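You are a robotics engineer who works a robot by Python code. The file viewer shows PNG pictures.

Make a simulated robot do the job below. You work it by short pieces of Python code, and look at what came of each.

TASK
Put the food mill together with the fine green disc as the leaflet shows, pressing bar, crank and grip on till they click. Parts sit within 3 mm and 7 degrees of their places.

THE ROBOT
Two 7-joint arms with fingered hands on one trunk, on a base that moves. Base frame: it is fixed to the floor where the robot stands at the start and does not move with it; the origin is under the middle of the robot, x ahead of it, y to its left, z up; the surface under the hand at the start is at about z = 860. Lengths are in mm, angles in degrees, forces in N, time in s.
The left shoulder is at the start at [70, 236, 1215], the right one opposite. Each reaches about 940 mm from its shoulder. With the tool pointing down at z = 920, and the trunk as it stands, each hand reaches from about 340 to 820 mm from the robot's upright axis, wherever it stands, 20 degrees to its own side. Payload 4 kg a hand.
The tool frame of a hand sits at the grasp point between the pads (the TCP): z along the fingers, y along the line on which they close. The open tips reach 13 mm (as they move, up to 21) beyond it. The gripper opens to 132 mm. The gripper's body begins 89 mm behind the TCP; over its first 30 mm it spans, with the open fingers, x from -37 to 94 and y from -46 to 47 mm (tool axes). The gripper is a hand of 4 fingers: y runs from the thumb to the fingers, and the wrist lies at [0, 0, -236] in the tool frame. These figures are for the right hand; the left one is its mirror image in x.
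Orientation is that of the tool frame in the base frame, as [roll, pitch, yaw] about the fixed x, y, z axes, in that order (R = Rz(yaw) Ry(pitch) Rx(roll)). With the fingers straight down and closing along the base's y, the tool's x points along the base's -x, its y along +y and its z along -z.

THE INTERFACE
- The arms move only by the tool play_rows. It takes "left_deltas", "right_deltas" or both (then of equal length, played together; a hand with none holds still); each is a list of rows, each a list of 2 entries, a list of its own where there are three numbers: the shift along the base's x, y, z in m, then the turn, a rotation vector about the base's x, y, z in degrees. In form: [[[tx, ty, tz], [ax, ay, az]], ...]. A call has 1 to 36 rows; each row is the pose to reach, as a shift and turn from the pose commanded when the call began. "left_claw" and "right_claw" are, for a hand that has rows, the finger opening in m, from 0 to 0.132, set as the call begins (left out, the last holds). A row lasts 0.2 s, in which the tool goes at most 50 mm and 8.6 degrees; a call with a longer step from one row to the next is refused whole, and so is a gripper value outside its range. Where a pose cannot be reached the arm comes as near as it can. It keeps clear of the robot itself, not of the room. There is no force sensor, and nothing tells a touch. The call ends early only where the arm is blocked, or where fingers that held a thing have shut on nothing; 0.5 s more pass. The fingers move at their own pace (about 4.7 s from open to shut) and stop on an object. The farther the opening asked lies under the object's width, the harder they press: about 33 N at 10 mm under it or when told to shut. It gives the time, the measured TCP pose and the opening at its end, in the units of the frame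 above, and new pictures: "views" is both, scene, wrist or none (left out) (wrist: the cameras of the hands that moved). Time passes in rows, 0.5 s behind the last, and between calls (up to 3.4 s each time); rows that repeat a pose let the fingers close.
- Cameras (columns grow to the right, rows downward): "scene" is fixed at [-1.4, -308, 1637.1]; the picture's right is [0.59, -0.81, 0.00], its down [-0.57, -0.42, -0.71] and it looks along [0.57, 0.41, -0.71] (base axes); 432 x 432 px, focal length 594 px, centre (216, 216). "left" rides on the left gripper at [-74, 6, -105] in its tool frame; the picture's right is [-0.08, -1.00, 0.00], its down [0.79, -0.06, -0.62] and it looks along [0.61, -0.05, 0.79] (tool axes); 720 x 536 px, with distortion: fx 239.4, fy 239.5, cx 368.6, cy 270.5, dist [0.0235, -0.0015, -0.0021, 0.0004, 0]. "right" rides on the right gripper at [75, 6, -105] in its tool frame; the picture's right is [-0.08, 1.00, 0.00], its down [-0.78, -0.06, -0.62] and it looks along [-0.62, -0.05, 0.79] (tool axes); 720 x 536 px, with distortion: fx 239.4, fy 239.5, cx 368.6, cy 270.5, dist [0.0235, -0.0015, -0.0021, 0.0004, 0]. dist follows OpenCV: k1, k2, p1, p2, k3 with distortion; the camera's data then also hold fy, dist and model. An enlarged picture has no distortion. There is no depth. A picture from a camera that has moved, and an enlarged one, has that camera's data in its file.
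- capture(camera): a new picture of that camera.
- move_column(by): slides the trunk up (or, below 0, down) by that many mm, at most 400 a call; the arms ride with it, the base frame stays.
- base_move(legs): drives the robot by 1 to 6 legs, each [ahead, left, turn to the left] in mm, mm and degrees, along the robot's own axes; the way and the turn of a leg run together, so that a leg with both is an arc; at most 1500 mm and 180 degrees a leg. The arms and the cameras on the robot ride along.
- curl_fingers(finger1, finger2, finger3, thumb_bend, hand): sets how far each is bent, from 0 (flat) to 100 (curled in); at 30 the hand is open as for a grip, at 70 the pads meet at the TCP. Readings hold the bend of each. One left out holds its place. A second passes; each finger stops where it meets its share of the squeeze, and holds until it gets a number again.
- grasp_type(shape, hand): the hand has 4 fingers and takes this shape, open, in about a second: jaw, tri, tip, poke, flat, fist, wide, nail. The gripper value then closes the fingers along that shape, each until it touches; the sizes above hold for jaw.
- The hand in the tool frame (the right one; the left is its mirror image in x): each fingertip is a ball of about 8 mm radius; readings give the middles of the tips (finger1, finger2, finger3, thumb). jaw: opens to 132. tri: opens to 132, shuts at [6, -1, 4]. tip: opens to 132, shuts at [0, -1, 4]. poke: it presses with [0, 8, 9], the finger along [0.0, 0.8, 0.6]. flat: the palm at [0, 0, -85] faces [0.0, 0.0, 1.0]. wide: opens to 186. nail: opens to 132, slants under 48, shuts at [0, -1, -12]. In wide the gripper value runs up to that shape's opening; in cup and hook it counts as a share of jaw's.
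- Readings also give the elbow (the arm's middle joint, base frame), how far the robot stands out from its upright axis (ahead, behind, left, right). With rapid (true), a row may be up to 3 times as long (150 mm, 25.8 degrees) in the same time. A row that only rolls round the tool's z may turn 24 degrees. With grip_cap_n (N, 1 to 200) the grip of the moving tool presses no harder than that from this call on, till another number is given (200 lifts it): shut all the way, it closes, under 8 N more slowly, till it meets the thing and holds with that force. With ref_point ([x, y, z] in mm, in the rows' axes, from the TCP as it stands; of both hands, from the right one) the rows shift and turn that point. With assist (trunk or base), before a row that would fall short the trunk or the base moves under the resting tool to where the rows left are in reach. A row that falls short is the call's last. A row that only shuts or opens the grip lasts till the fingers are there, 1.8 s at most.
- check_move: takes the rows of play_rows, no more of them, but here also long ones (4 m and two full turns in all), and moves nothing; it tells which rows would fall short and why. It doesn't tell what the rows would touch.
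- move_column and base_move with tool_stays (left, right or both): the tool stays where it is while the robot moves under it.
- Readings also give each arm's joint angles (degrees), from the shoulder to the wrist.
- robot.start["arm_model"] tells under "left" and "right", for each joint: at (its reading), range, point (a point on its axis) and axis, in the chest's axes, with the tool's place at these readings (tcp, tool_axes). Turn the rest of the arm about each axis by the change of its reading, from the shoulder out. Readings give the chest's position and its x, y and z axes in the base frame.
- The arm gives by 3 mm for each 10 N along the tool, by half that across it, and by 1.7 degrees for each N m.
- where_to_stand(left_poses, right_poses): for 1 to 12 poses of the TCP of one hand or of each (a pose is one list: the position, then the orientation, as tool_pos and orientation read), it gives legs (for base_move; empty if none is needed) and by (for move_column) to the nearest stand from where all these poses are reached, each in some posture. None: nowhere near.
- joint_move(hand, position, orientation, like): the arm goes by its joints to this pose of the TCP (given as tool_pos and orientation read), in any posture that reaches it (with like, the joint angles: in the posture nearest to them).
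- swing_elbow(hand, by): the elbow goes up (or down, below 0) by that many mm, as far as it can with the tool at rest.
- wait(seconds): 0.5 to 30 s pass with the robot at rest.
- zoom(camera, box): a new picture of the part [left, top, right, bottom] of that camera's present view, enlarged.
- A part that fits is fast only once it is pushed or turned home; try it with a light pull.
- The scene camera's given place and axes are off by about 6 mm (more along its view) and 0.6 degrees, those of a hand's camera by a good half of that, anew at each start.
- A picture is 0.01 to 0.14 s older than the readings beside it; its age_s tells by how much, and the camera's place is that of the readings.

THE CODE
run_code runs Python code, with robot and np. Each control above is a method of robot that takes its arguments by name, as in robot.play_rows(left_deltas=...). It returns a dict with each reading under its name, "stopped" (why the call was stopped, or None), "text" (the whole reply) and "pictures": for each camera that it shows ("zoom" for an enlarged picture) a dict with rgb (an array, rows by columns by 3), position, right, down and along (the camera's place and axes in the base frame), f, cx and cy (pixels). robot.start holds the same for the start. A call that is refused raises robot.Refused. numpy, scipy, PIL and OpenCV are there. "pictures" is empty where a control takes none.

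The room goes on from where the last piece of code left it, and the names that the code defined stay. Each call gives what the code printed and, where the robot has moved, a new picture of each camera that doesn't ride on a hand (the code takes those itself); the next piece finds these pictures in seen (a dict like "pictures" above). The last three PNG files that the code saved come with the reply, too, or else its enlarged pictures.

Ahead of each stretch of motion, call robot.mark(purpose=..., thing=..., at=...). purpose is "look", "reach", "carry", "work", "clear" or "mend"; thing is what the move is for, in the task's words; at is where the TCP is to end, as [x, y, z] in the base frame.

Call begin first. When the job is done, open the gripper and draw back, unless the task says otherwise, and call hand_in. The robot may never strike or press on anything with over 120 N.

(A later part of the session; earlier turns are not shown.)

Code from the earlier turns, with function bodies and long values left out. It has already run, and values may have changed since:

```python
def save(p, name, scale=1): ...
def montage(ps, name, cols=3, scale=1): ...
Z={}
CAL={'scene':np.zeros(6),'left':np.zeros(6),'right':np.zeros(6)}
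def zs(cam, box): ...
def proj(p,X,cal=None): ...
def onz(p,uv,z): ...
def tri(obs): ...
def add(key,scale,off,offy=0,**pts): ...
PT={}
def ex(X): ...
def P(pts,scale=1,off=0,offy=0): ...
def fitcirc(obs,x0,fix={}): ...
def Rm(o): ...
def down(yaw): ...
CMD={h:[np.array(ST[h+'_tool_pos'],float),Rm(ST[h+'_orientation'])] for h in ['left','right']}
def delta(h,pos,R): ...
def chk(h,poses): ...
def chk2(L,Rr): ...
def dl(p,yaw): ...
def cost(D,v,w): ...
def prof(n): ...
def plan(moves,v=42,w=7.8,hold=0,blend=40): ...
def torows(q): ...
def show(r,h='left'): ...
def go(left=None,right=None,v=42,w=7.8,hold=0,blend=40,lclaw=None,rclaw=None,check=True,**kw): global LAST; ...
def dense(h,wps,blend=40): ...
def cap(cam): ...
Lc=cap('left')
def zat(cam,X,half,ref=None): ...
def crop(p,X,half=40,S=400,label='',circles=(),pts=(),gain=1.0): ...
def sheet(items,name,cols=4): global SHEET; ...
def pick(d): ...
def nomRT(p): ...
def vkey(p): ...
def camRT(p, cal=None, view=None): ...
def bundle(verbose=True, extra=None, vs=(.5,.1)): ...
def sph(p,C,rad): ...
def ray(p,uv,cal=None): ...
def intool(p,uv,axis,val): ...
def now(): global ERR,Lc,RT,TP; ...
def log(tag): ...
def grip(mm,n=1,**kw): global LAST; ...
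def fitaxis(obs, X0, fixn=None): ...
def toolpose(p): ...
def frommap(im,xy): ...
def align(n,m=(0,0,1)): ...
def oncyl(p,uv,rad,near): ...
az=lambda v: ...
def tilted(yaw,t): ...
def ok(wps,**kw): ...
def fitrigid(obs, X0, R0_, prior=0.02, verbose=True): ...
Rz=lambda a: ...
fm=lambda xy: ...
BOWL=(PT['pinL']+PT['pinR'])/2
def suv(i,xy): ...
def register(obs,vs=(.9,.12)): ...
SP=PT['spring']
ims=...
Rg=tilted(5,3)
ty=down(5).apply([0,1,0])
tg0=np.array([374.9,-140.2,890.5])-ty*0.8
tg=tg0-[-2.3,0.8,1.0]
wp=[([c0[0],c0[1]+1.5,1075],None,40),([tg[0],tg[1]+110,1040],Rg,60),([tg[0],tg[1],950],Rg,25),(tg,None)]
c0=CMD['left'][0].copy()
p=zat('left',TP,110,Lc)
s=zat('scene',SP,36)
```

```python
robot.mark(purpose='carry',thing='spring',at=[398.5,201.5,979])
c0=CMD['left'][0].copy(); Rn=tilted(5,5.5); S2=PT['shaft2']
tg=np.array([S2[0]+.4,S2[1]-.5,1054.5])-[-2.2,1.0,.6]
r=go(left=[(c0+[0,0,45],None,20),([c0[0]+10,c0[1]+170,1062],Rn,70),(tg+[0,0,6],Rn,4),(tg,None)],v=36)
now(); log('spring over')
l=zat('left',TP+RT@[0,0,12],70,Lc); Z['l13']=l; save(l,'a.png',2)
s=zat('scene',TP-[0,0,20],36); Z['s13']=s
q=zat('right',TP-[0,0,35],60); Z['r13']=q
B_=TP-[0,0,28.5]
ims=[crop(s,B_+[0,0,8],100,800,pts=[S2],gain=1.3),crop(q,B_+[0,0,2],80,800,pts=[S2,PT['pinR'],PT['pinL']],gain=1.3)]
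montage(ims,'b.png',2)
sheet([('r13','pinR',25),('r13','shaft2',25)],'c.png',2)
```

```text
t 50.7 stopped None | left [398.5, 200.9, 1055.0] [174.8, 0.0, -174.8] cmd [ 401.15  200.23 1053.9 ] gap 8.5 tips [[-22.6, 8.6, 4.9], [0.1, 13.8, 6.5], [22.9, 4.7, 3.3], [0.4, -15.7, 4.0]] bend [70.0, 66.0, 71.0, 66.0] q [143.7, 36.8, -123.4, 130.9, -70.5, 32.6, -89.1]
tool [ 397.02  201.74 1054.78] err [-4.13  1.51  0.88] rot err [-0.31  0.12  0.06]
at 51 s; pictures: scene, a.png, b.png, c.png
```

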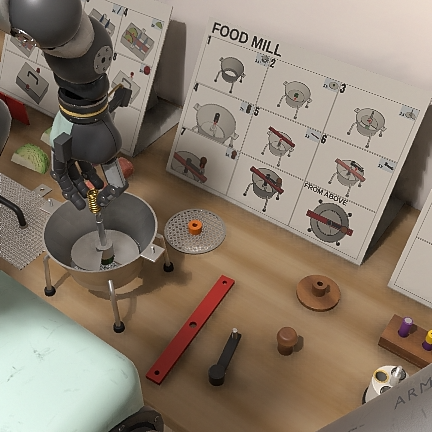

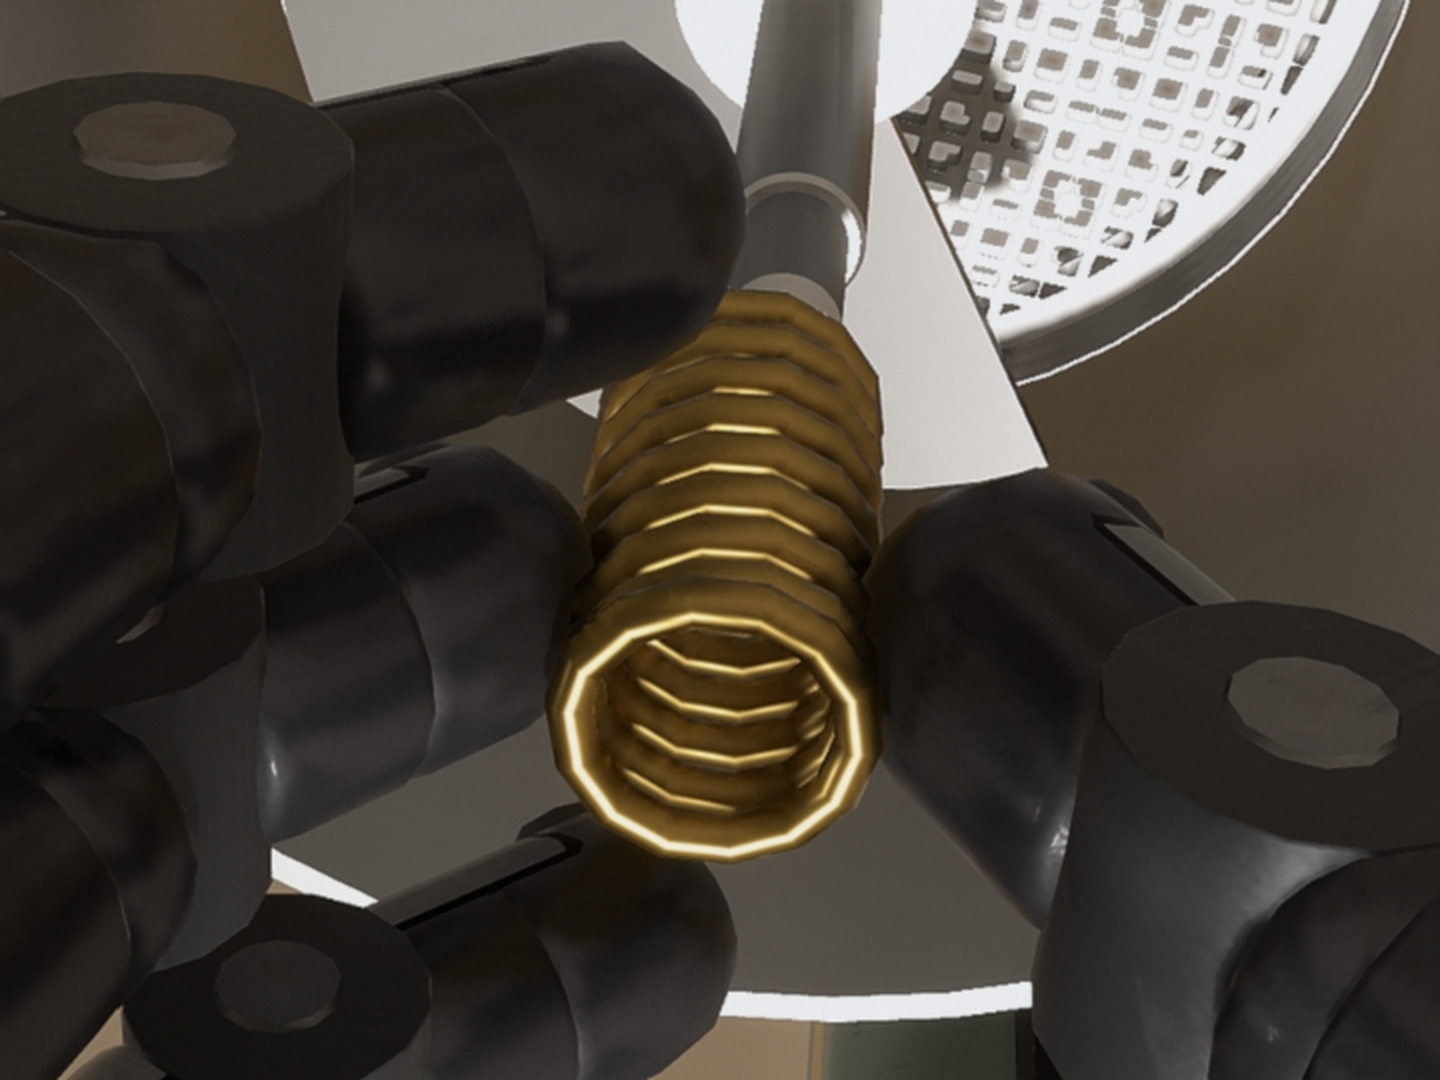

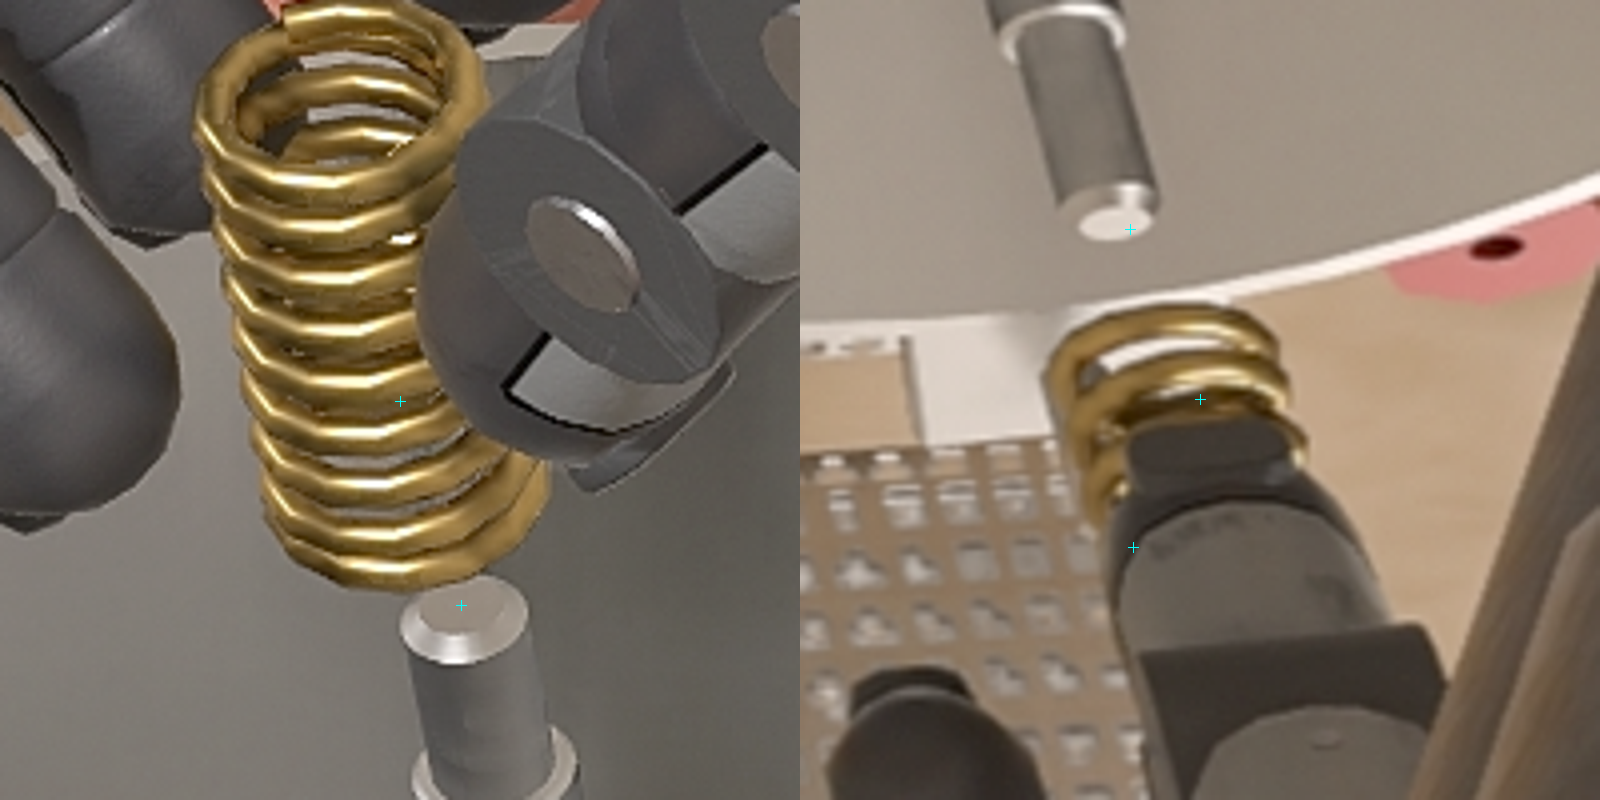

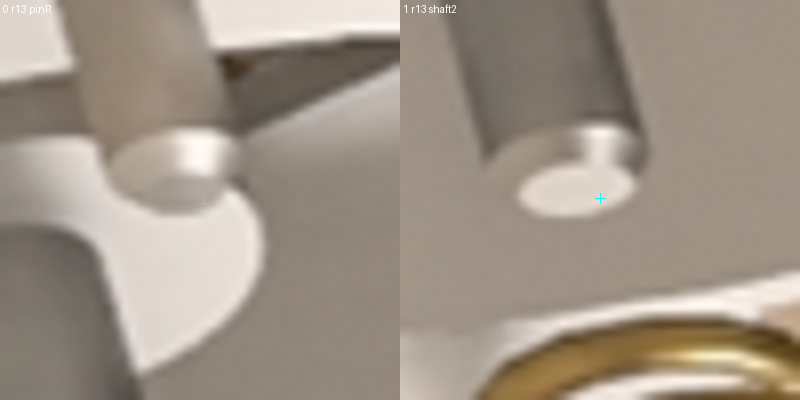

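```python
register([(q,suv(0,(184,191)),PT['pinR']),(q,suv(1,(577,190)),S2)])
CL=S2-[0,0,66.5]
register([(l,P((793,235),2),S2-[0,0,14.5]),(l,P([(676,5),(712,80),(935,88),(976,10),(885,121)],2),('c',[398.3,201.9,949.1],13))])
fs=lambda xy: frommap(ims[0],xy); fq=lambda xy: frommap(ims[1],np.array(xy,float)-[800,0])
obs=[(l,P((714,733),2),[0,0,0]),(l,P([(547,715),(883,730),(598,405),(882,400)],2),('cyl',[0,0,0],8.5)),
(s,fs((342,103)),[0,0,0]),(s,fs([(195,125),(262,500),(550,480),(487,85)]),('cyl',[0,0,0],8.5)),
(q,fq([(1042,380),(1080,500),(1280,348),(1308,440)]),('cyl',[0,0,0],8.5))]
X,R,sh=fitrigid(obs,TP+[0,0,4],Rz(0))
print('bottom',X+R.apply([0,0,-33]),S2); now()
```

```text
reg right [ 0.13  0.41  0.04 -0.02  0.05 -0.07] [0.07, 0.08]
reg left [-0.44 -1.53 -0.34  0.17 -0.08 -0.06] [0.11, 0.19]
X [ 397.6   202.5  1058.07] tilt [-0.35 -2.03] yaw -0.01 left shift [ 0.1  -0.03 -0.82] sd [ 0.22  0.24  0.37  0.36  0.99 49.99] 
 res [0.09, 0.27, 0.1, 0.18, 0.34]
bottom [ 397.8   203.67 1025.09] [ 398.55  201.73 1015.59]
tool [ 398.6   202.71 1053.95] err [-2.54  2.48  0.05] rot err [-0.18 -0.03  0.04]
at 51 s; pictures: none, as the robot has not moved
```

```python
c0=CMD['left'][0].copy(); dR=align([np.radians(-.3),np.radians(-1.7),1]); Rn=dR*CMD['left'][1]
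tg=c0+[0.8,-0.85,-75]
r=go(left=[(tg+[0,0,70],Rn,1.5),(tg,None)],v=8)
now(); log('spring in')
s=zat('scene',TP,36); crop(s,TP,150,900,circles=[([398.3,201.9,949.1],13),([398.3,201.9,950.5],8.5),(S2,2.6)],gain=1.4).save('a.png')
l=zat('left',TP+RT@[0,0,5],90,Lc); save(l,'b.png',1.5)
```

```text
t 53.5 stopped None | left [399.6, 201.0, 980.2] [176.0, -0.5, -174.9] cmd [401.95 199.38 978.9 ] gap 8.5 tips [[-22.6, 8.6, 4.9], [0.1, 13.8, 6.5], [22.9, 4.7, 3.3], [0.4, -15.7, 4.0]] bend [70.0, 66.0, 71.0, 66.0] q [134.5, 36.6, -127.3, 132.4, -65.3, 20.9, -87.0]
tool [399.09 201.31 979.39] err [-2.86  1.92  0.49] rot err [ 0.26 -0.01  0.03]
at 54 s; pictures: scene, a.png, b.png
```

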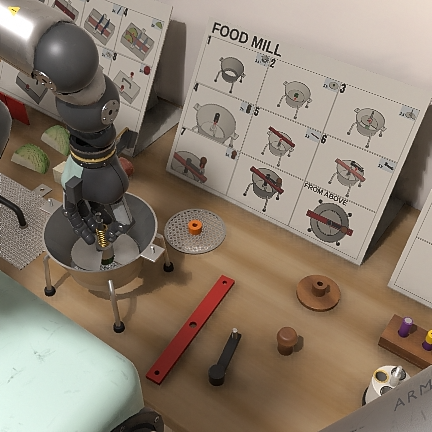

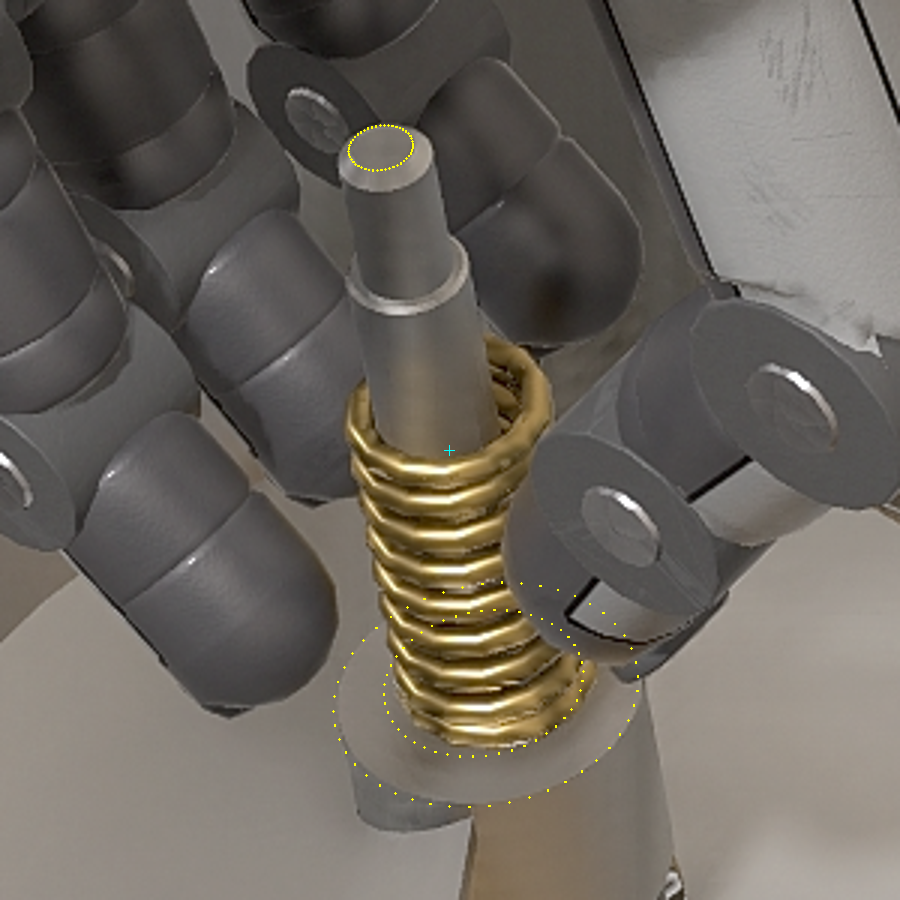

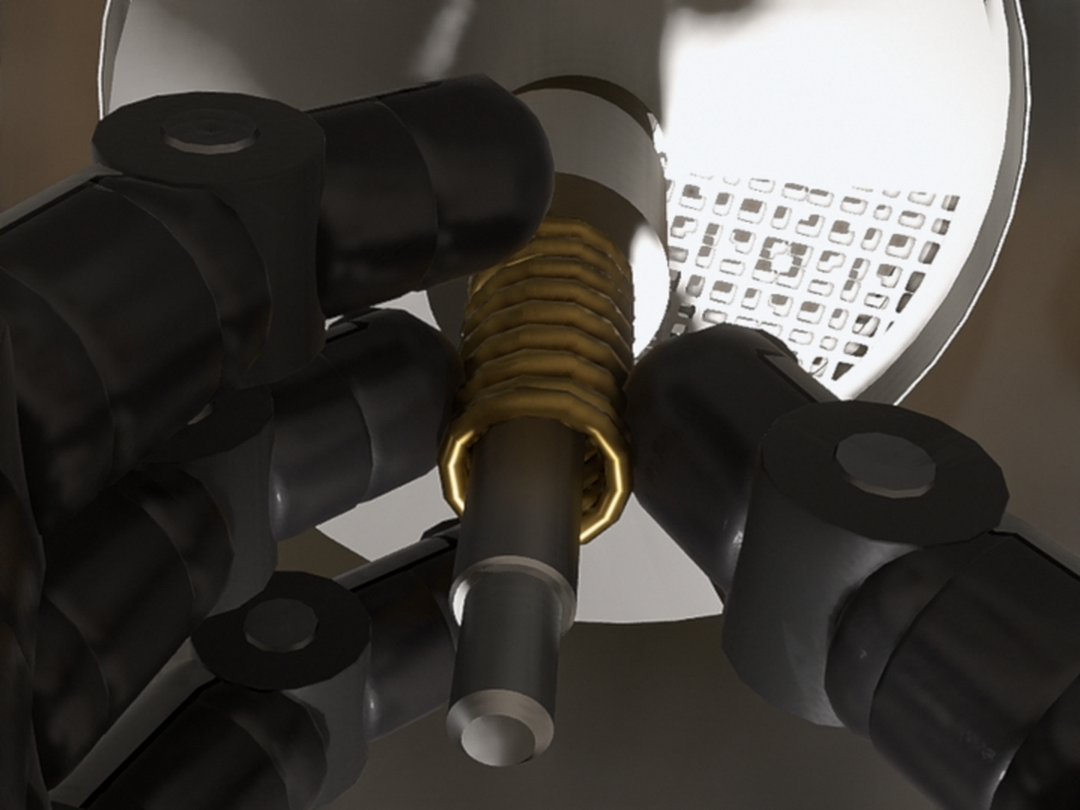

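```python
BM=PT['barM']; ybar=az(PT['barF']-PT['barN']); print(BM,ybar)
print('feet',onz(Z['s_bowl'],P([(127,622),(479,806),(730,500)],2),862)-BOWL)
c0=CMD['left'][0].copy()
Rg=tilted(ybar,1); tg0=np.array([BM[0],BM[1],876.]); tg=tg0-[-2.8,0.9,0.9]
wp=[([c0[0],c0[1]+.5,1062],None,28),([tg[0],tg[1]-6,1055],Rg,45),([tg[0],tg[1]-3,950],Rg,20),([tg[0],tg[1],905],Rg,10),(tg,None)]
rows=plan({'left':wp},v=34)['left']; print(rows[:,:3]+c0); print(ok(wp,v=34))
```

```text
[404.37  34.39 868.41] 4.996894254778149
feet [[ -77.53   60.85 -137.69]
 [ -62.95  -77.39 -137.69]
 [  74.96  -62.81 -137.69]]
[[ 401.95  199.46  992.27]
 [ 401.95  199.63 1019.01]
 [ 402.08  195.36 1051.63]
 [ 403.01  164.91 1060.58]
 [ 404.02  131.52 1059.22]
 [ 405.03   98.14 1057.87]
 [ 406.04   64.78 1056.11]
 [ 406.92   36.22 1040.71]
 [ 407.17   28.82 1008.71]
 [ 407.17   29.77  975.29]
 [ 407.17   31.1   941.89]
 [ 407.17   33.19  908.52]
 [ 407.17   33.49  886.24]
 [ 407.17   33.49  875.1 ]]
True
at 54 s; pictures: scene
```

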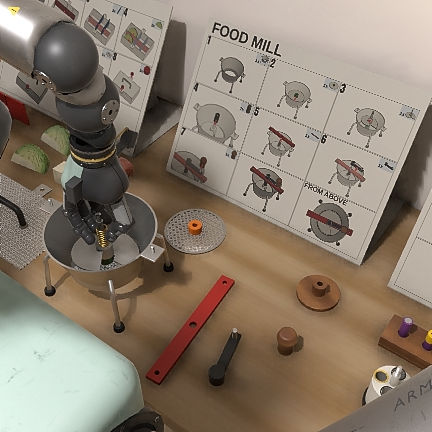

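```python
wp=[([c0[0],c0[1]+.5,1062],None,28),([tg[0],tg[1]-20,1055],Rg,45),([tg[0],tg[1]-17,935],Rg,15),([tg[0],tg[1],895],Rg,8),(tg,None)]
robot.mark(purpose='clear',thing='spring',at=[399,201,1055])
r=grip(38)
robot.mark(purpose='reach',thing='bar',at=[float(BM[0]),float(BM[1]),873])
r=go(left=wp,v=30)
now(); log('bar')
Z['l14']=zat('left',TP+RT@[0,0,8],110,Lc); Z['l14N']=zat('left',PT['barN'],60,Lc); Z['l14F']=zat('left',PT['barF'],60,Lc); Z['l14c']=zat('left',PT['cpin'],60,Lc)
crop(Z['l14'],BM,270,1080,circles=[(BM,5.75)],pts=[TP+RT@[0,0,TP[2]-868.4]],gain=1.4).save('a.png')
s=zat('scene',BM,40); save(s,'b.png',2)
sheet([('l14','barM',60),('l14N','barN',60),('l14F','barF',130),('l14c','cpin',100)],'c.png')
```

```text
t 55.1 stopped None | left [399.8, 201.0, 980.4] [176.0, -0.4, -174.9] cmd [401.95 199.38 978.9 ] gap 37.4 tips [[-22.4, 27.0, 5.4], [0.2, 27.7, 5.1], [23.2, 26.3, 5.2], [0.0, -28.8, 3.5]] bend [59.0, 59.0, 59.0, 59.0] q [134.5, 36.6, -127.2, 132.4, -65.4, 20.9, -87.0]
t 58.7 stopped None | left [406.3, 32.6, 876.4] [178.6, 0.0, -174.9] cmd [407.17  33.49 875.1 ] gap 37.3 tips [[-22.4, 27.0, 5.4], [0.2, 27.7, 5.1], [23.2, 26.3, 5.2], [0.0, -28.8, 3.5]] bend [59.0, 59.0, 59.0, 59.0] q [116.1, 8.6, -123.5, 118.4, -54.1, 10.3, -69.6]
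tool [406.13  33.3  874.68] err [-1.03 -0.19 -0.42] rot err [0.4  0.03 0.23]
at 59 s; pictures: scene, a.png, b.png, c.png
```

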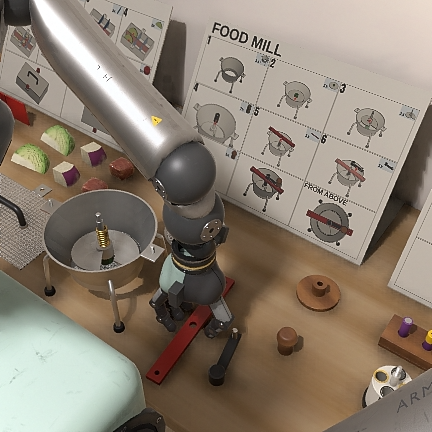

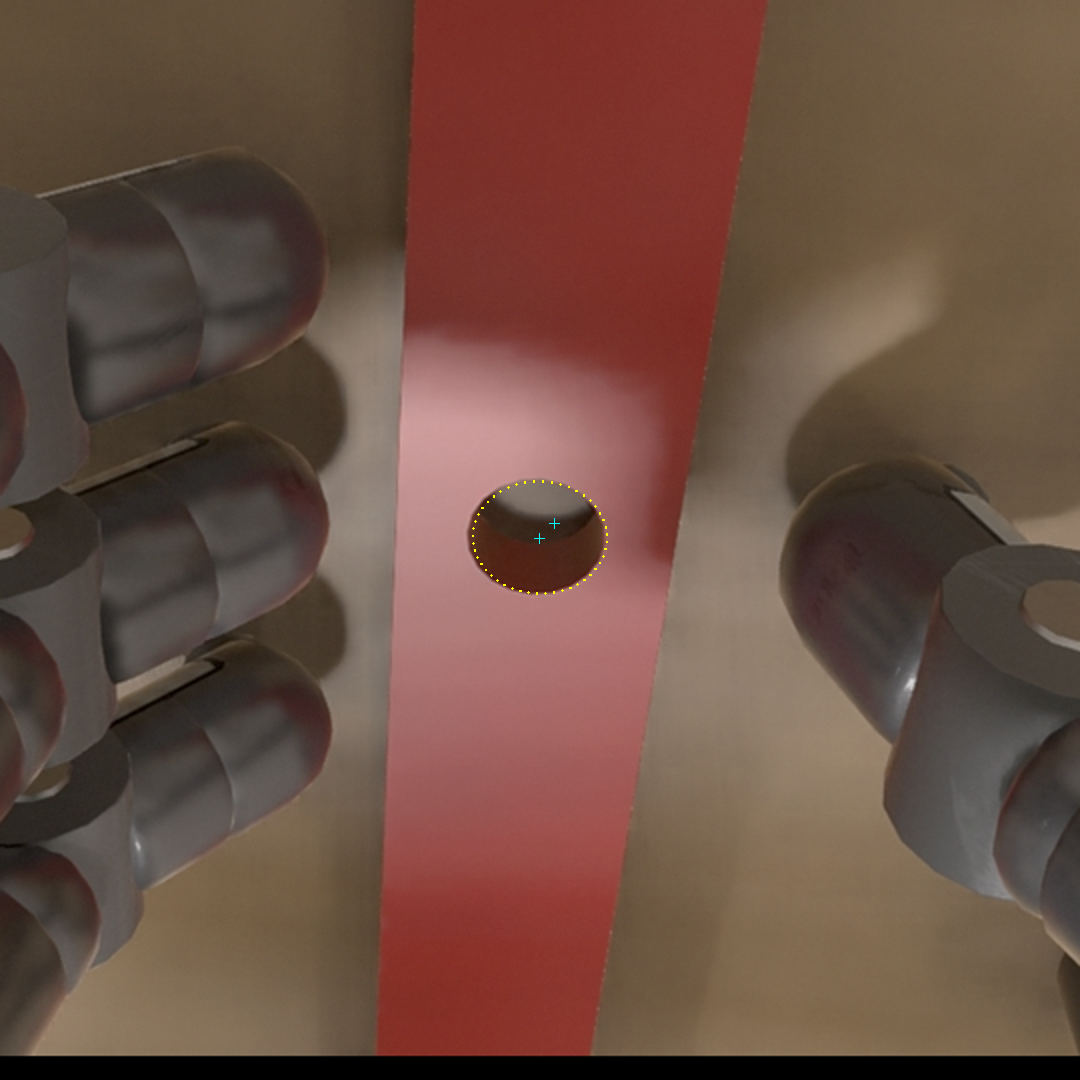

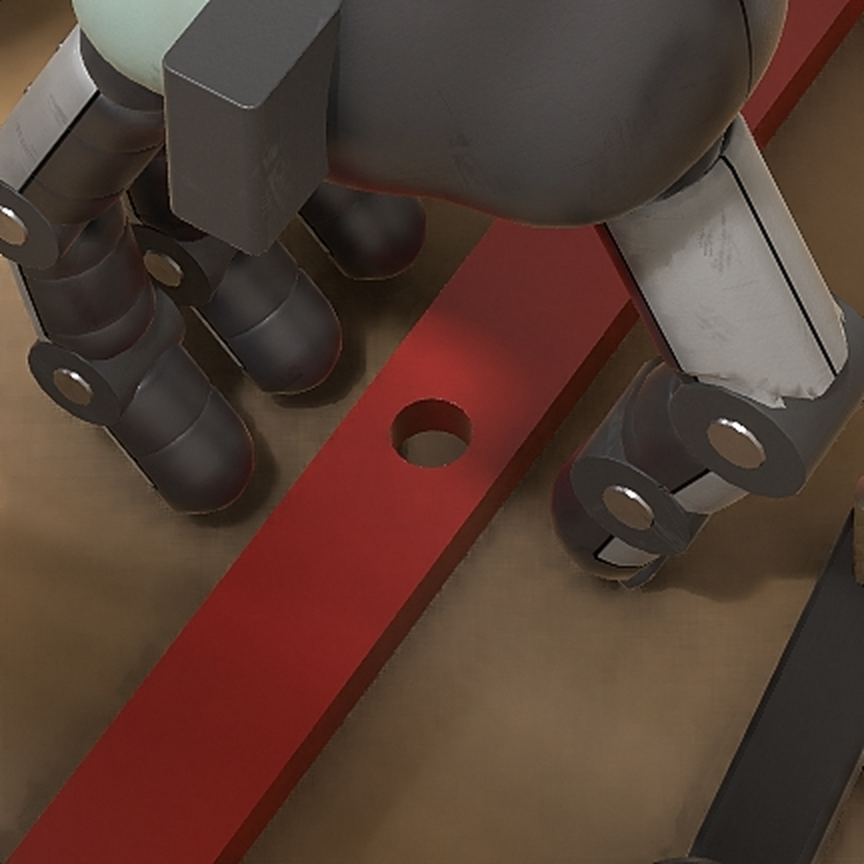

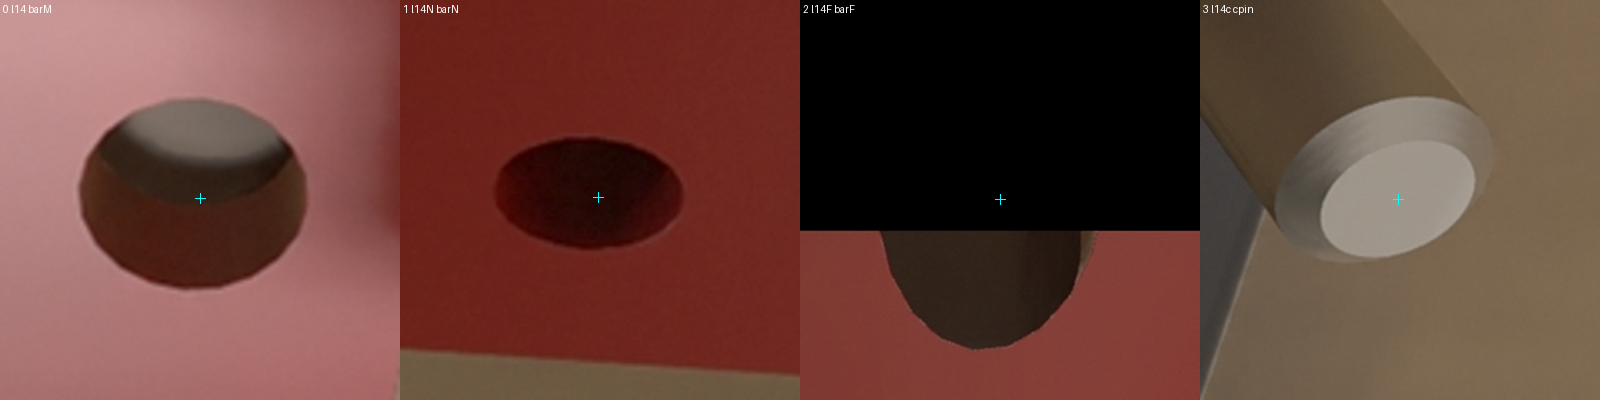

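```python
pick({0:(193,194),1:(589,193),3:(1398,199)})
bundle(extra=ex,vs=(.8,.1),verbose=False); print(CAL); BM=PT['barM']; now(); print(BM)
print(fitcirc([(Z['l14'],np.array([suv(0,(195,204)),suv(0,(104,163)),suv(0,(288,165))]))],[BM[0],BM[1],860,5.75],dict(x=BM[0],y=BM[1],r=5.75)))
c0=CMD['left'][0].copy(); d=BM-TP
r=go(left=[(c0+[d[0],d[1],-3.0],None)],v=4)
now()
s=zat('scene',BM,40); save(s,'a.png',2)
q=zat('right',BM,60); save(q,'b.png',2)
```

```text
{'scene': array([-3.66, -2.32,  7.02, -0.12, -0.06, -0.14]), 'left': array([-2.28,  2.08, -0.32,  0.4 ,  0.21,  0.04]), 'right': array([-0.28, -2.14,  0.4 , -0.27, -0.01, -0.24])}
tool [405.98  33.07 874.58] err [-1.19 -0.42 -0.52] rot err [0.4  0.05 0.25]
[404.49  34.45 868.47]
(array([404.49,  34.45, 860.86,   5.75]), 0.1)
t 59.7 stopped None | left [404.3, 34.6, 874.9] [179.2, 0.2, -175.0] cmd [405.68  34.87 872.1 ] gap 37.5 tips [[-22.4, 27.0, 5.4], [0.2, 27.7, 5.1], [23.2, 26.3, 5.2], [0.0, -28.8, 3.5]] bend [59.0, 59.0, 59.0, 59.0] q [116.1, 9.2, -123.6, 119.1, -53.8, 9.5, -69.9]
tool [404.51  35.43 874.18] err [-1.17  0.56  2.08] rot err [-0.21 -0.21 -0.11]
at 60 s; pictures: scene, a.png, b.png
```

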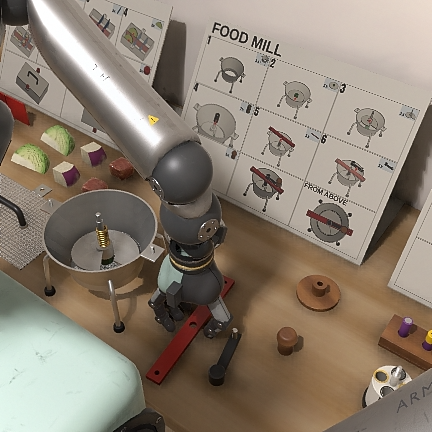

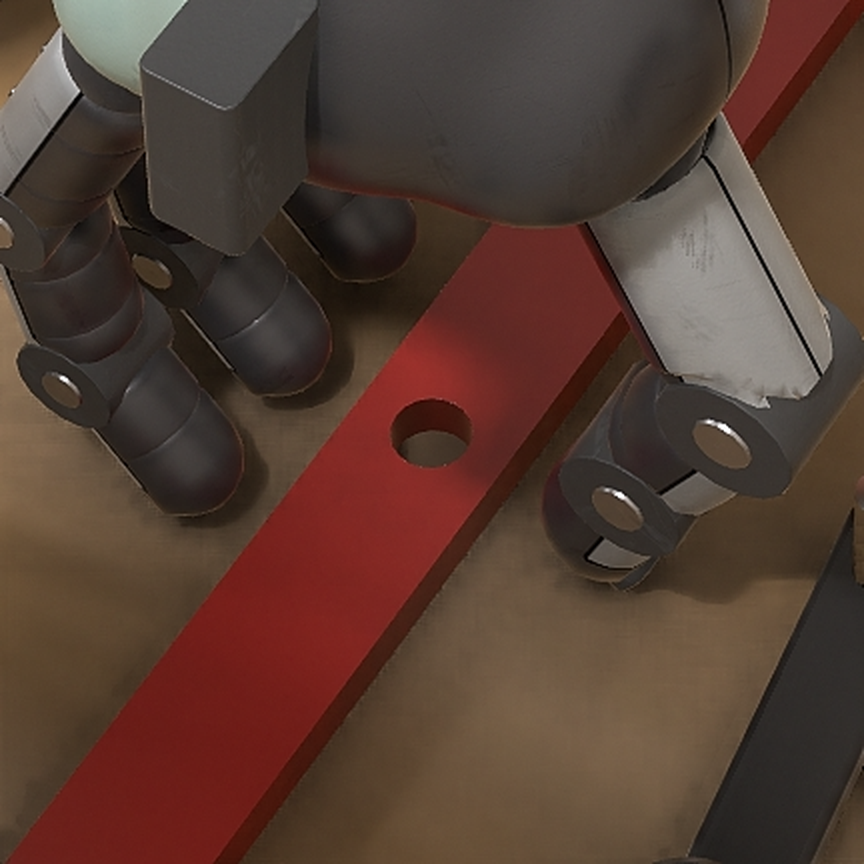

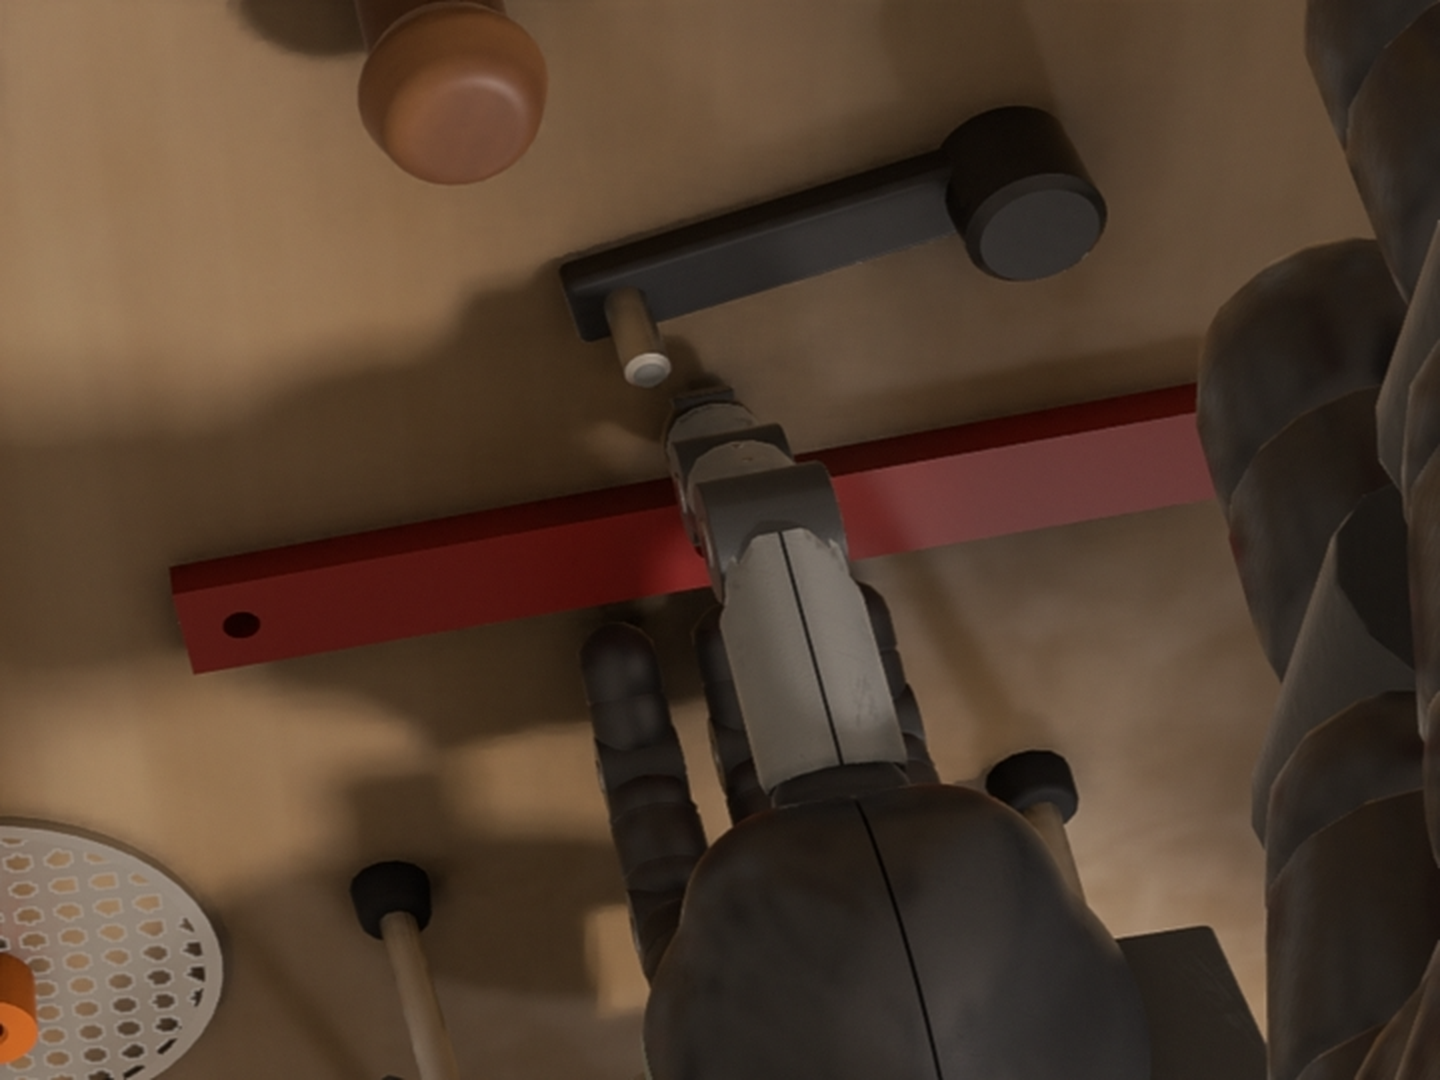

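```python
r=grip(12,n=1,grip_cap_n=14)
now()
l=zat('left',TP+RT@[0,0,8],110,Lc)
crop(l,BM,270,1080,circles=[(BM,5.75)],gain=1.4).save('a.png')
s=zat('scene',BM,40); save(s,'b.png',2)
q=zat('right',BM,60); save(q,'c.png',2)
```

```text
t 61.1 stopped None | left [403.2, 33.6, 875.0] [179.0, 0.1, -175.1] cmd [405.68  34.87 872.1 ] gap 20.7 tips [[-21.6, 16.3, 4.9], [0.5, 16.0, 4.1], [22.9, 16.3, 5.2], [0.0, -18.6, 3.1]] bend [65.0, 65.0, 65.0, 63.0] q [116.1, 9.0, -123.6, 119.0, -53.9, 9.6, -69.9]
tool [404.19  33.9  874.51] err [-1.49 -0.97  2.41] rot err [ 0.01 -0.08 -0.01]
at 61 s; pictures: scene, a.png, b.png, c.png
```

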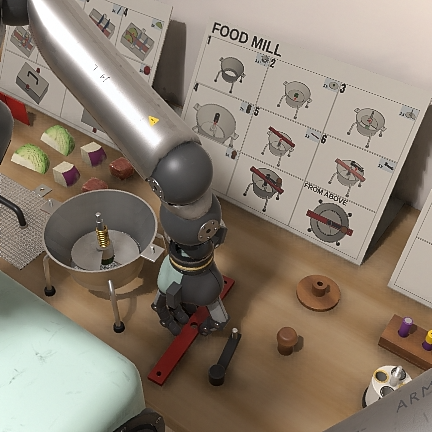

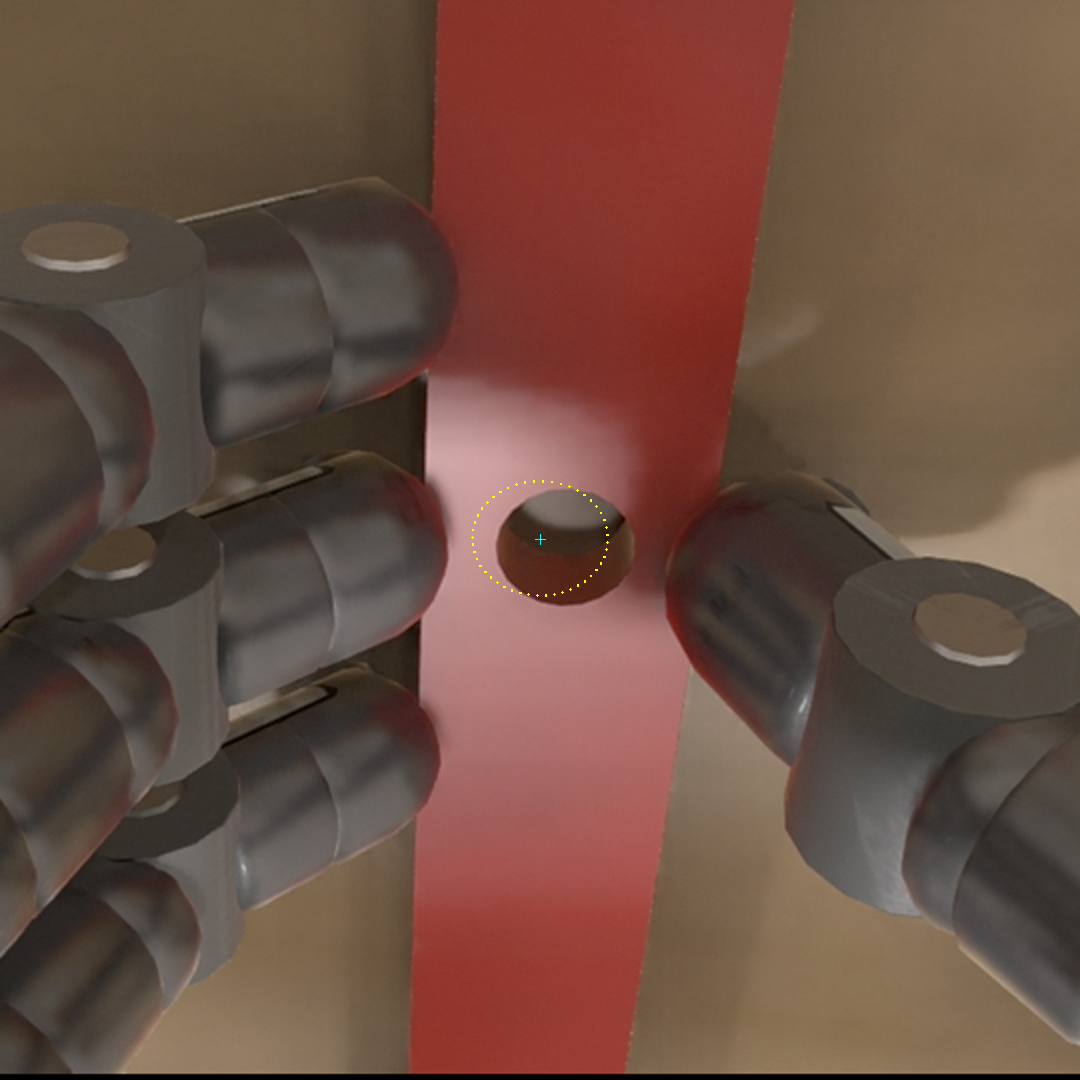

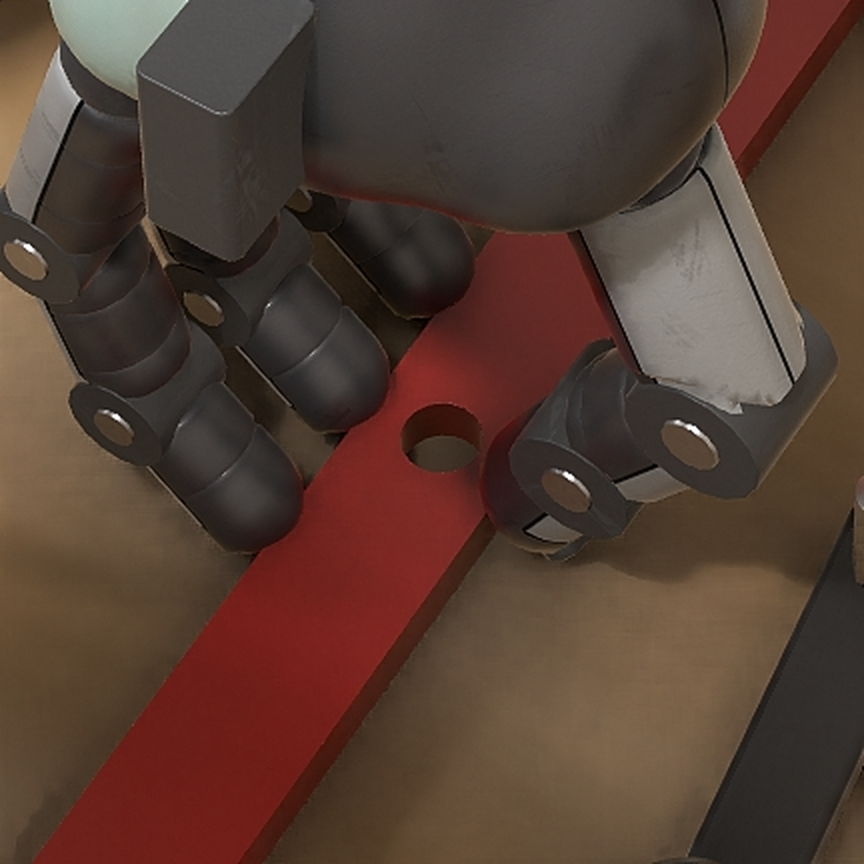

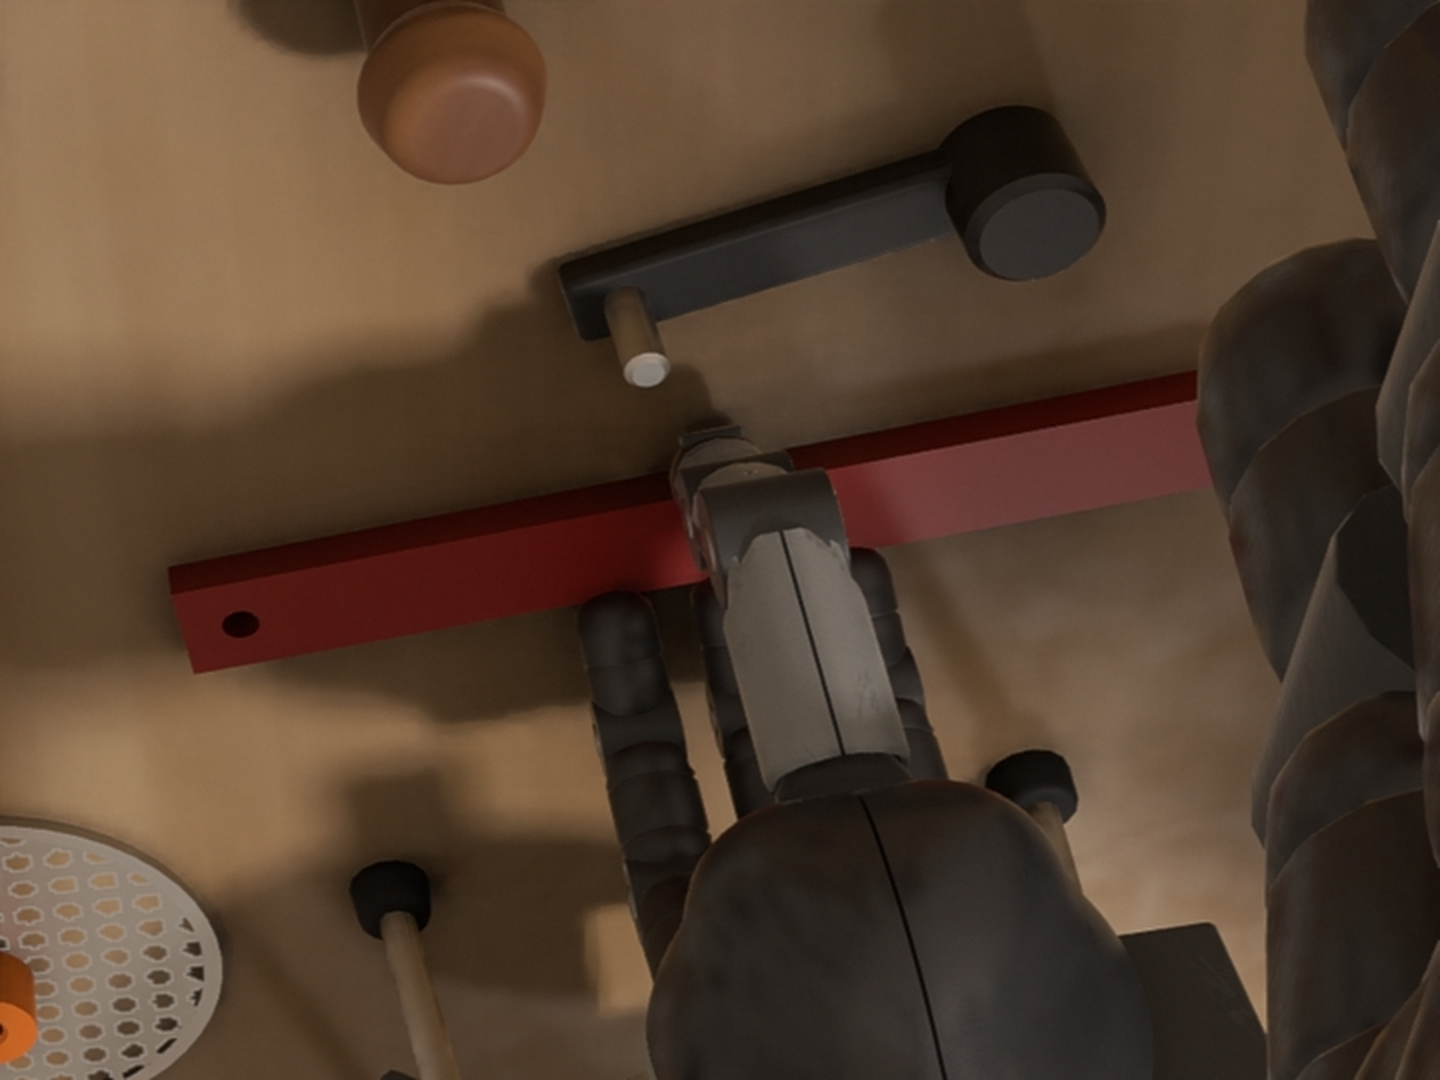

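```python
robot.mark(purpose='carry',thing='bar',at=[398,202,1001])
c0=CMD['left'][0].copy()
r=go(left=[(c0+[0,-1,16],None)],v=5)
now()
LB=(258.6,150,478.6,315)
l=zs('left',LB); Z['l15']=l; save(l,'a.png',1.5)
s=zat('scene',BM,40); save(s,'b.png',2)
q=zat('right',BM,60); save(q,'c.png',1.5)
```

```text
t 62.8 stopped None | left [402.6, 33.7, 889.8] [179.0, 0.1, -175.2] cmd [405.68  33.87 888.1 ] gap 13.8 tips [[-22.9, 13.3, 3.8], [-0.9, 11.6, 3.7], [23.5, 11.6, 4.6], [0.0, -15.3, 3.1]] bend [67.0, 68.0, 68.0, 66.0] q [117.7, 9.6, -122.3, 119.7, -54.8, 11.4, -69.5]
tool [403.78  34.37 889.22] err [-1.91  0.5   1.12] rot err [ 0.07 -0.14 -0.14]
at 63 s; pictures: scene, a.png, b.png, c.png
```

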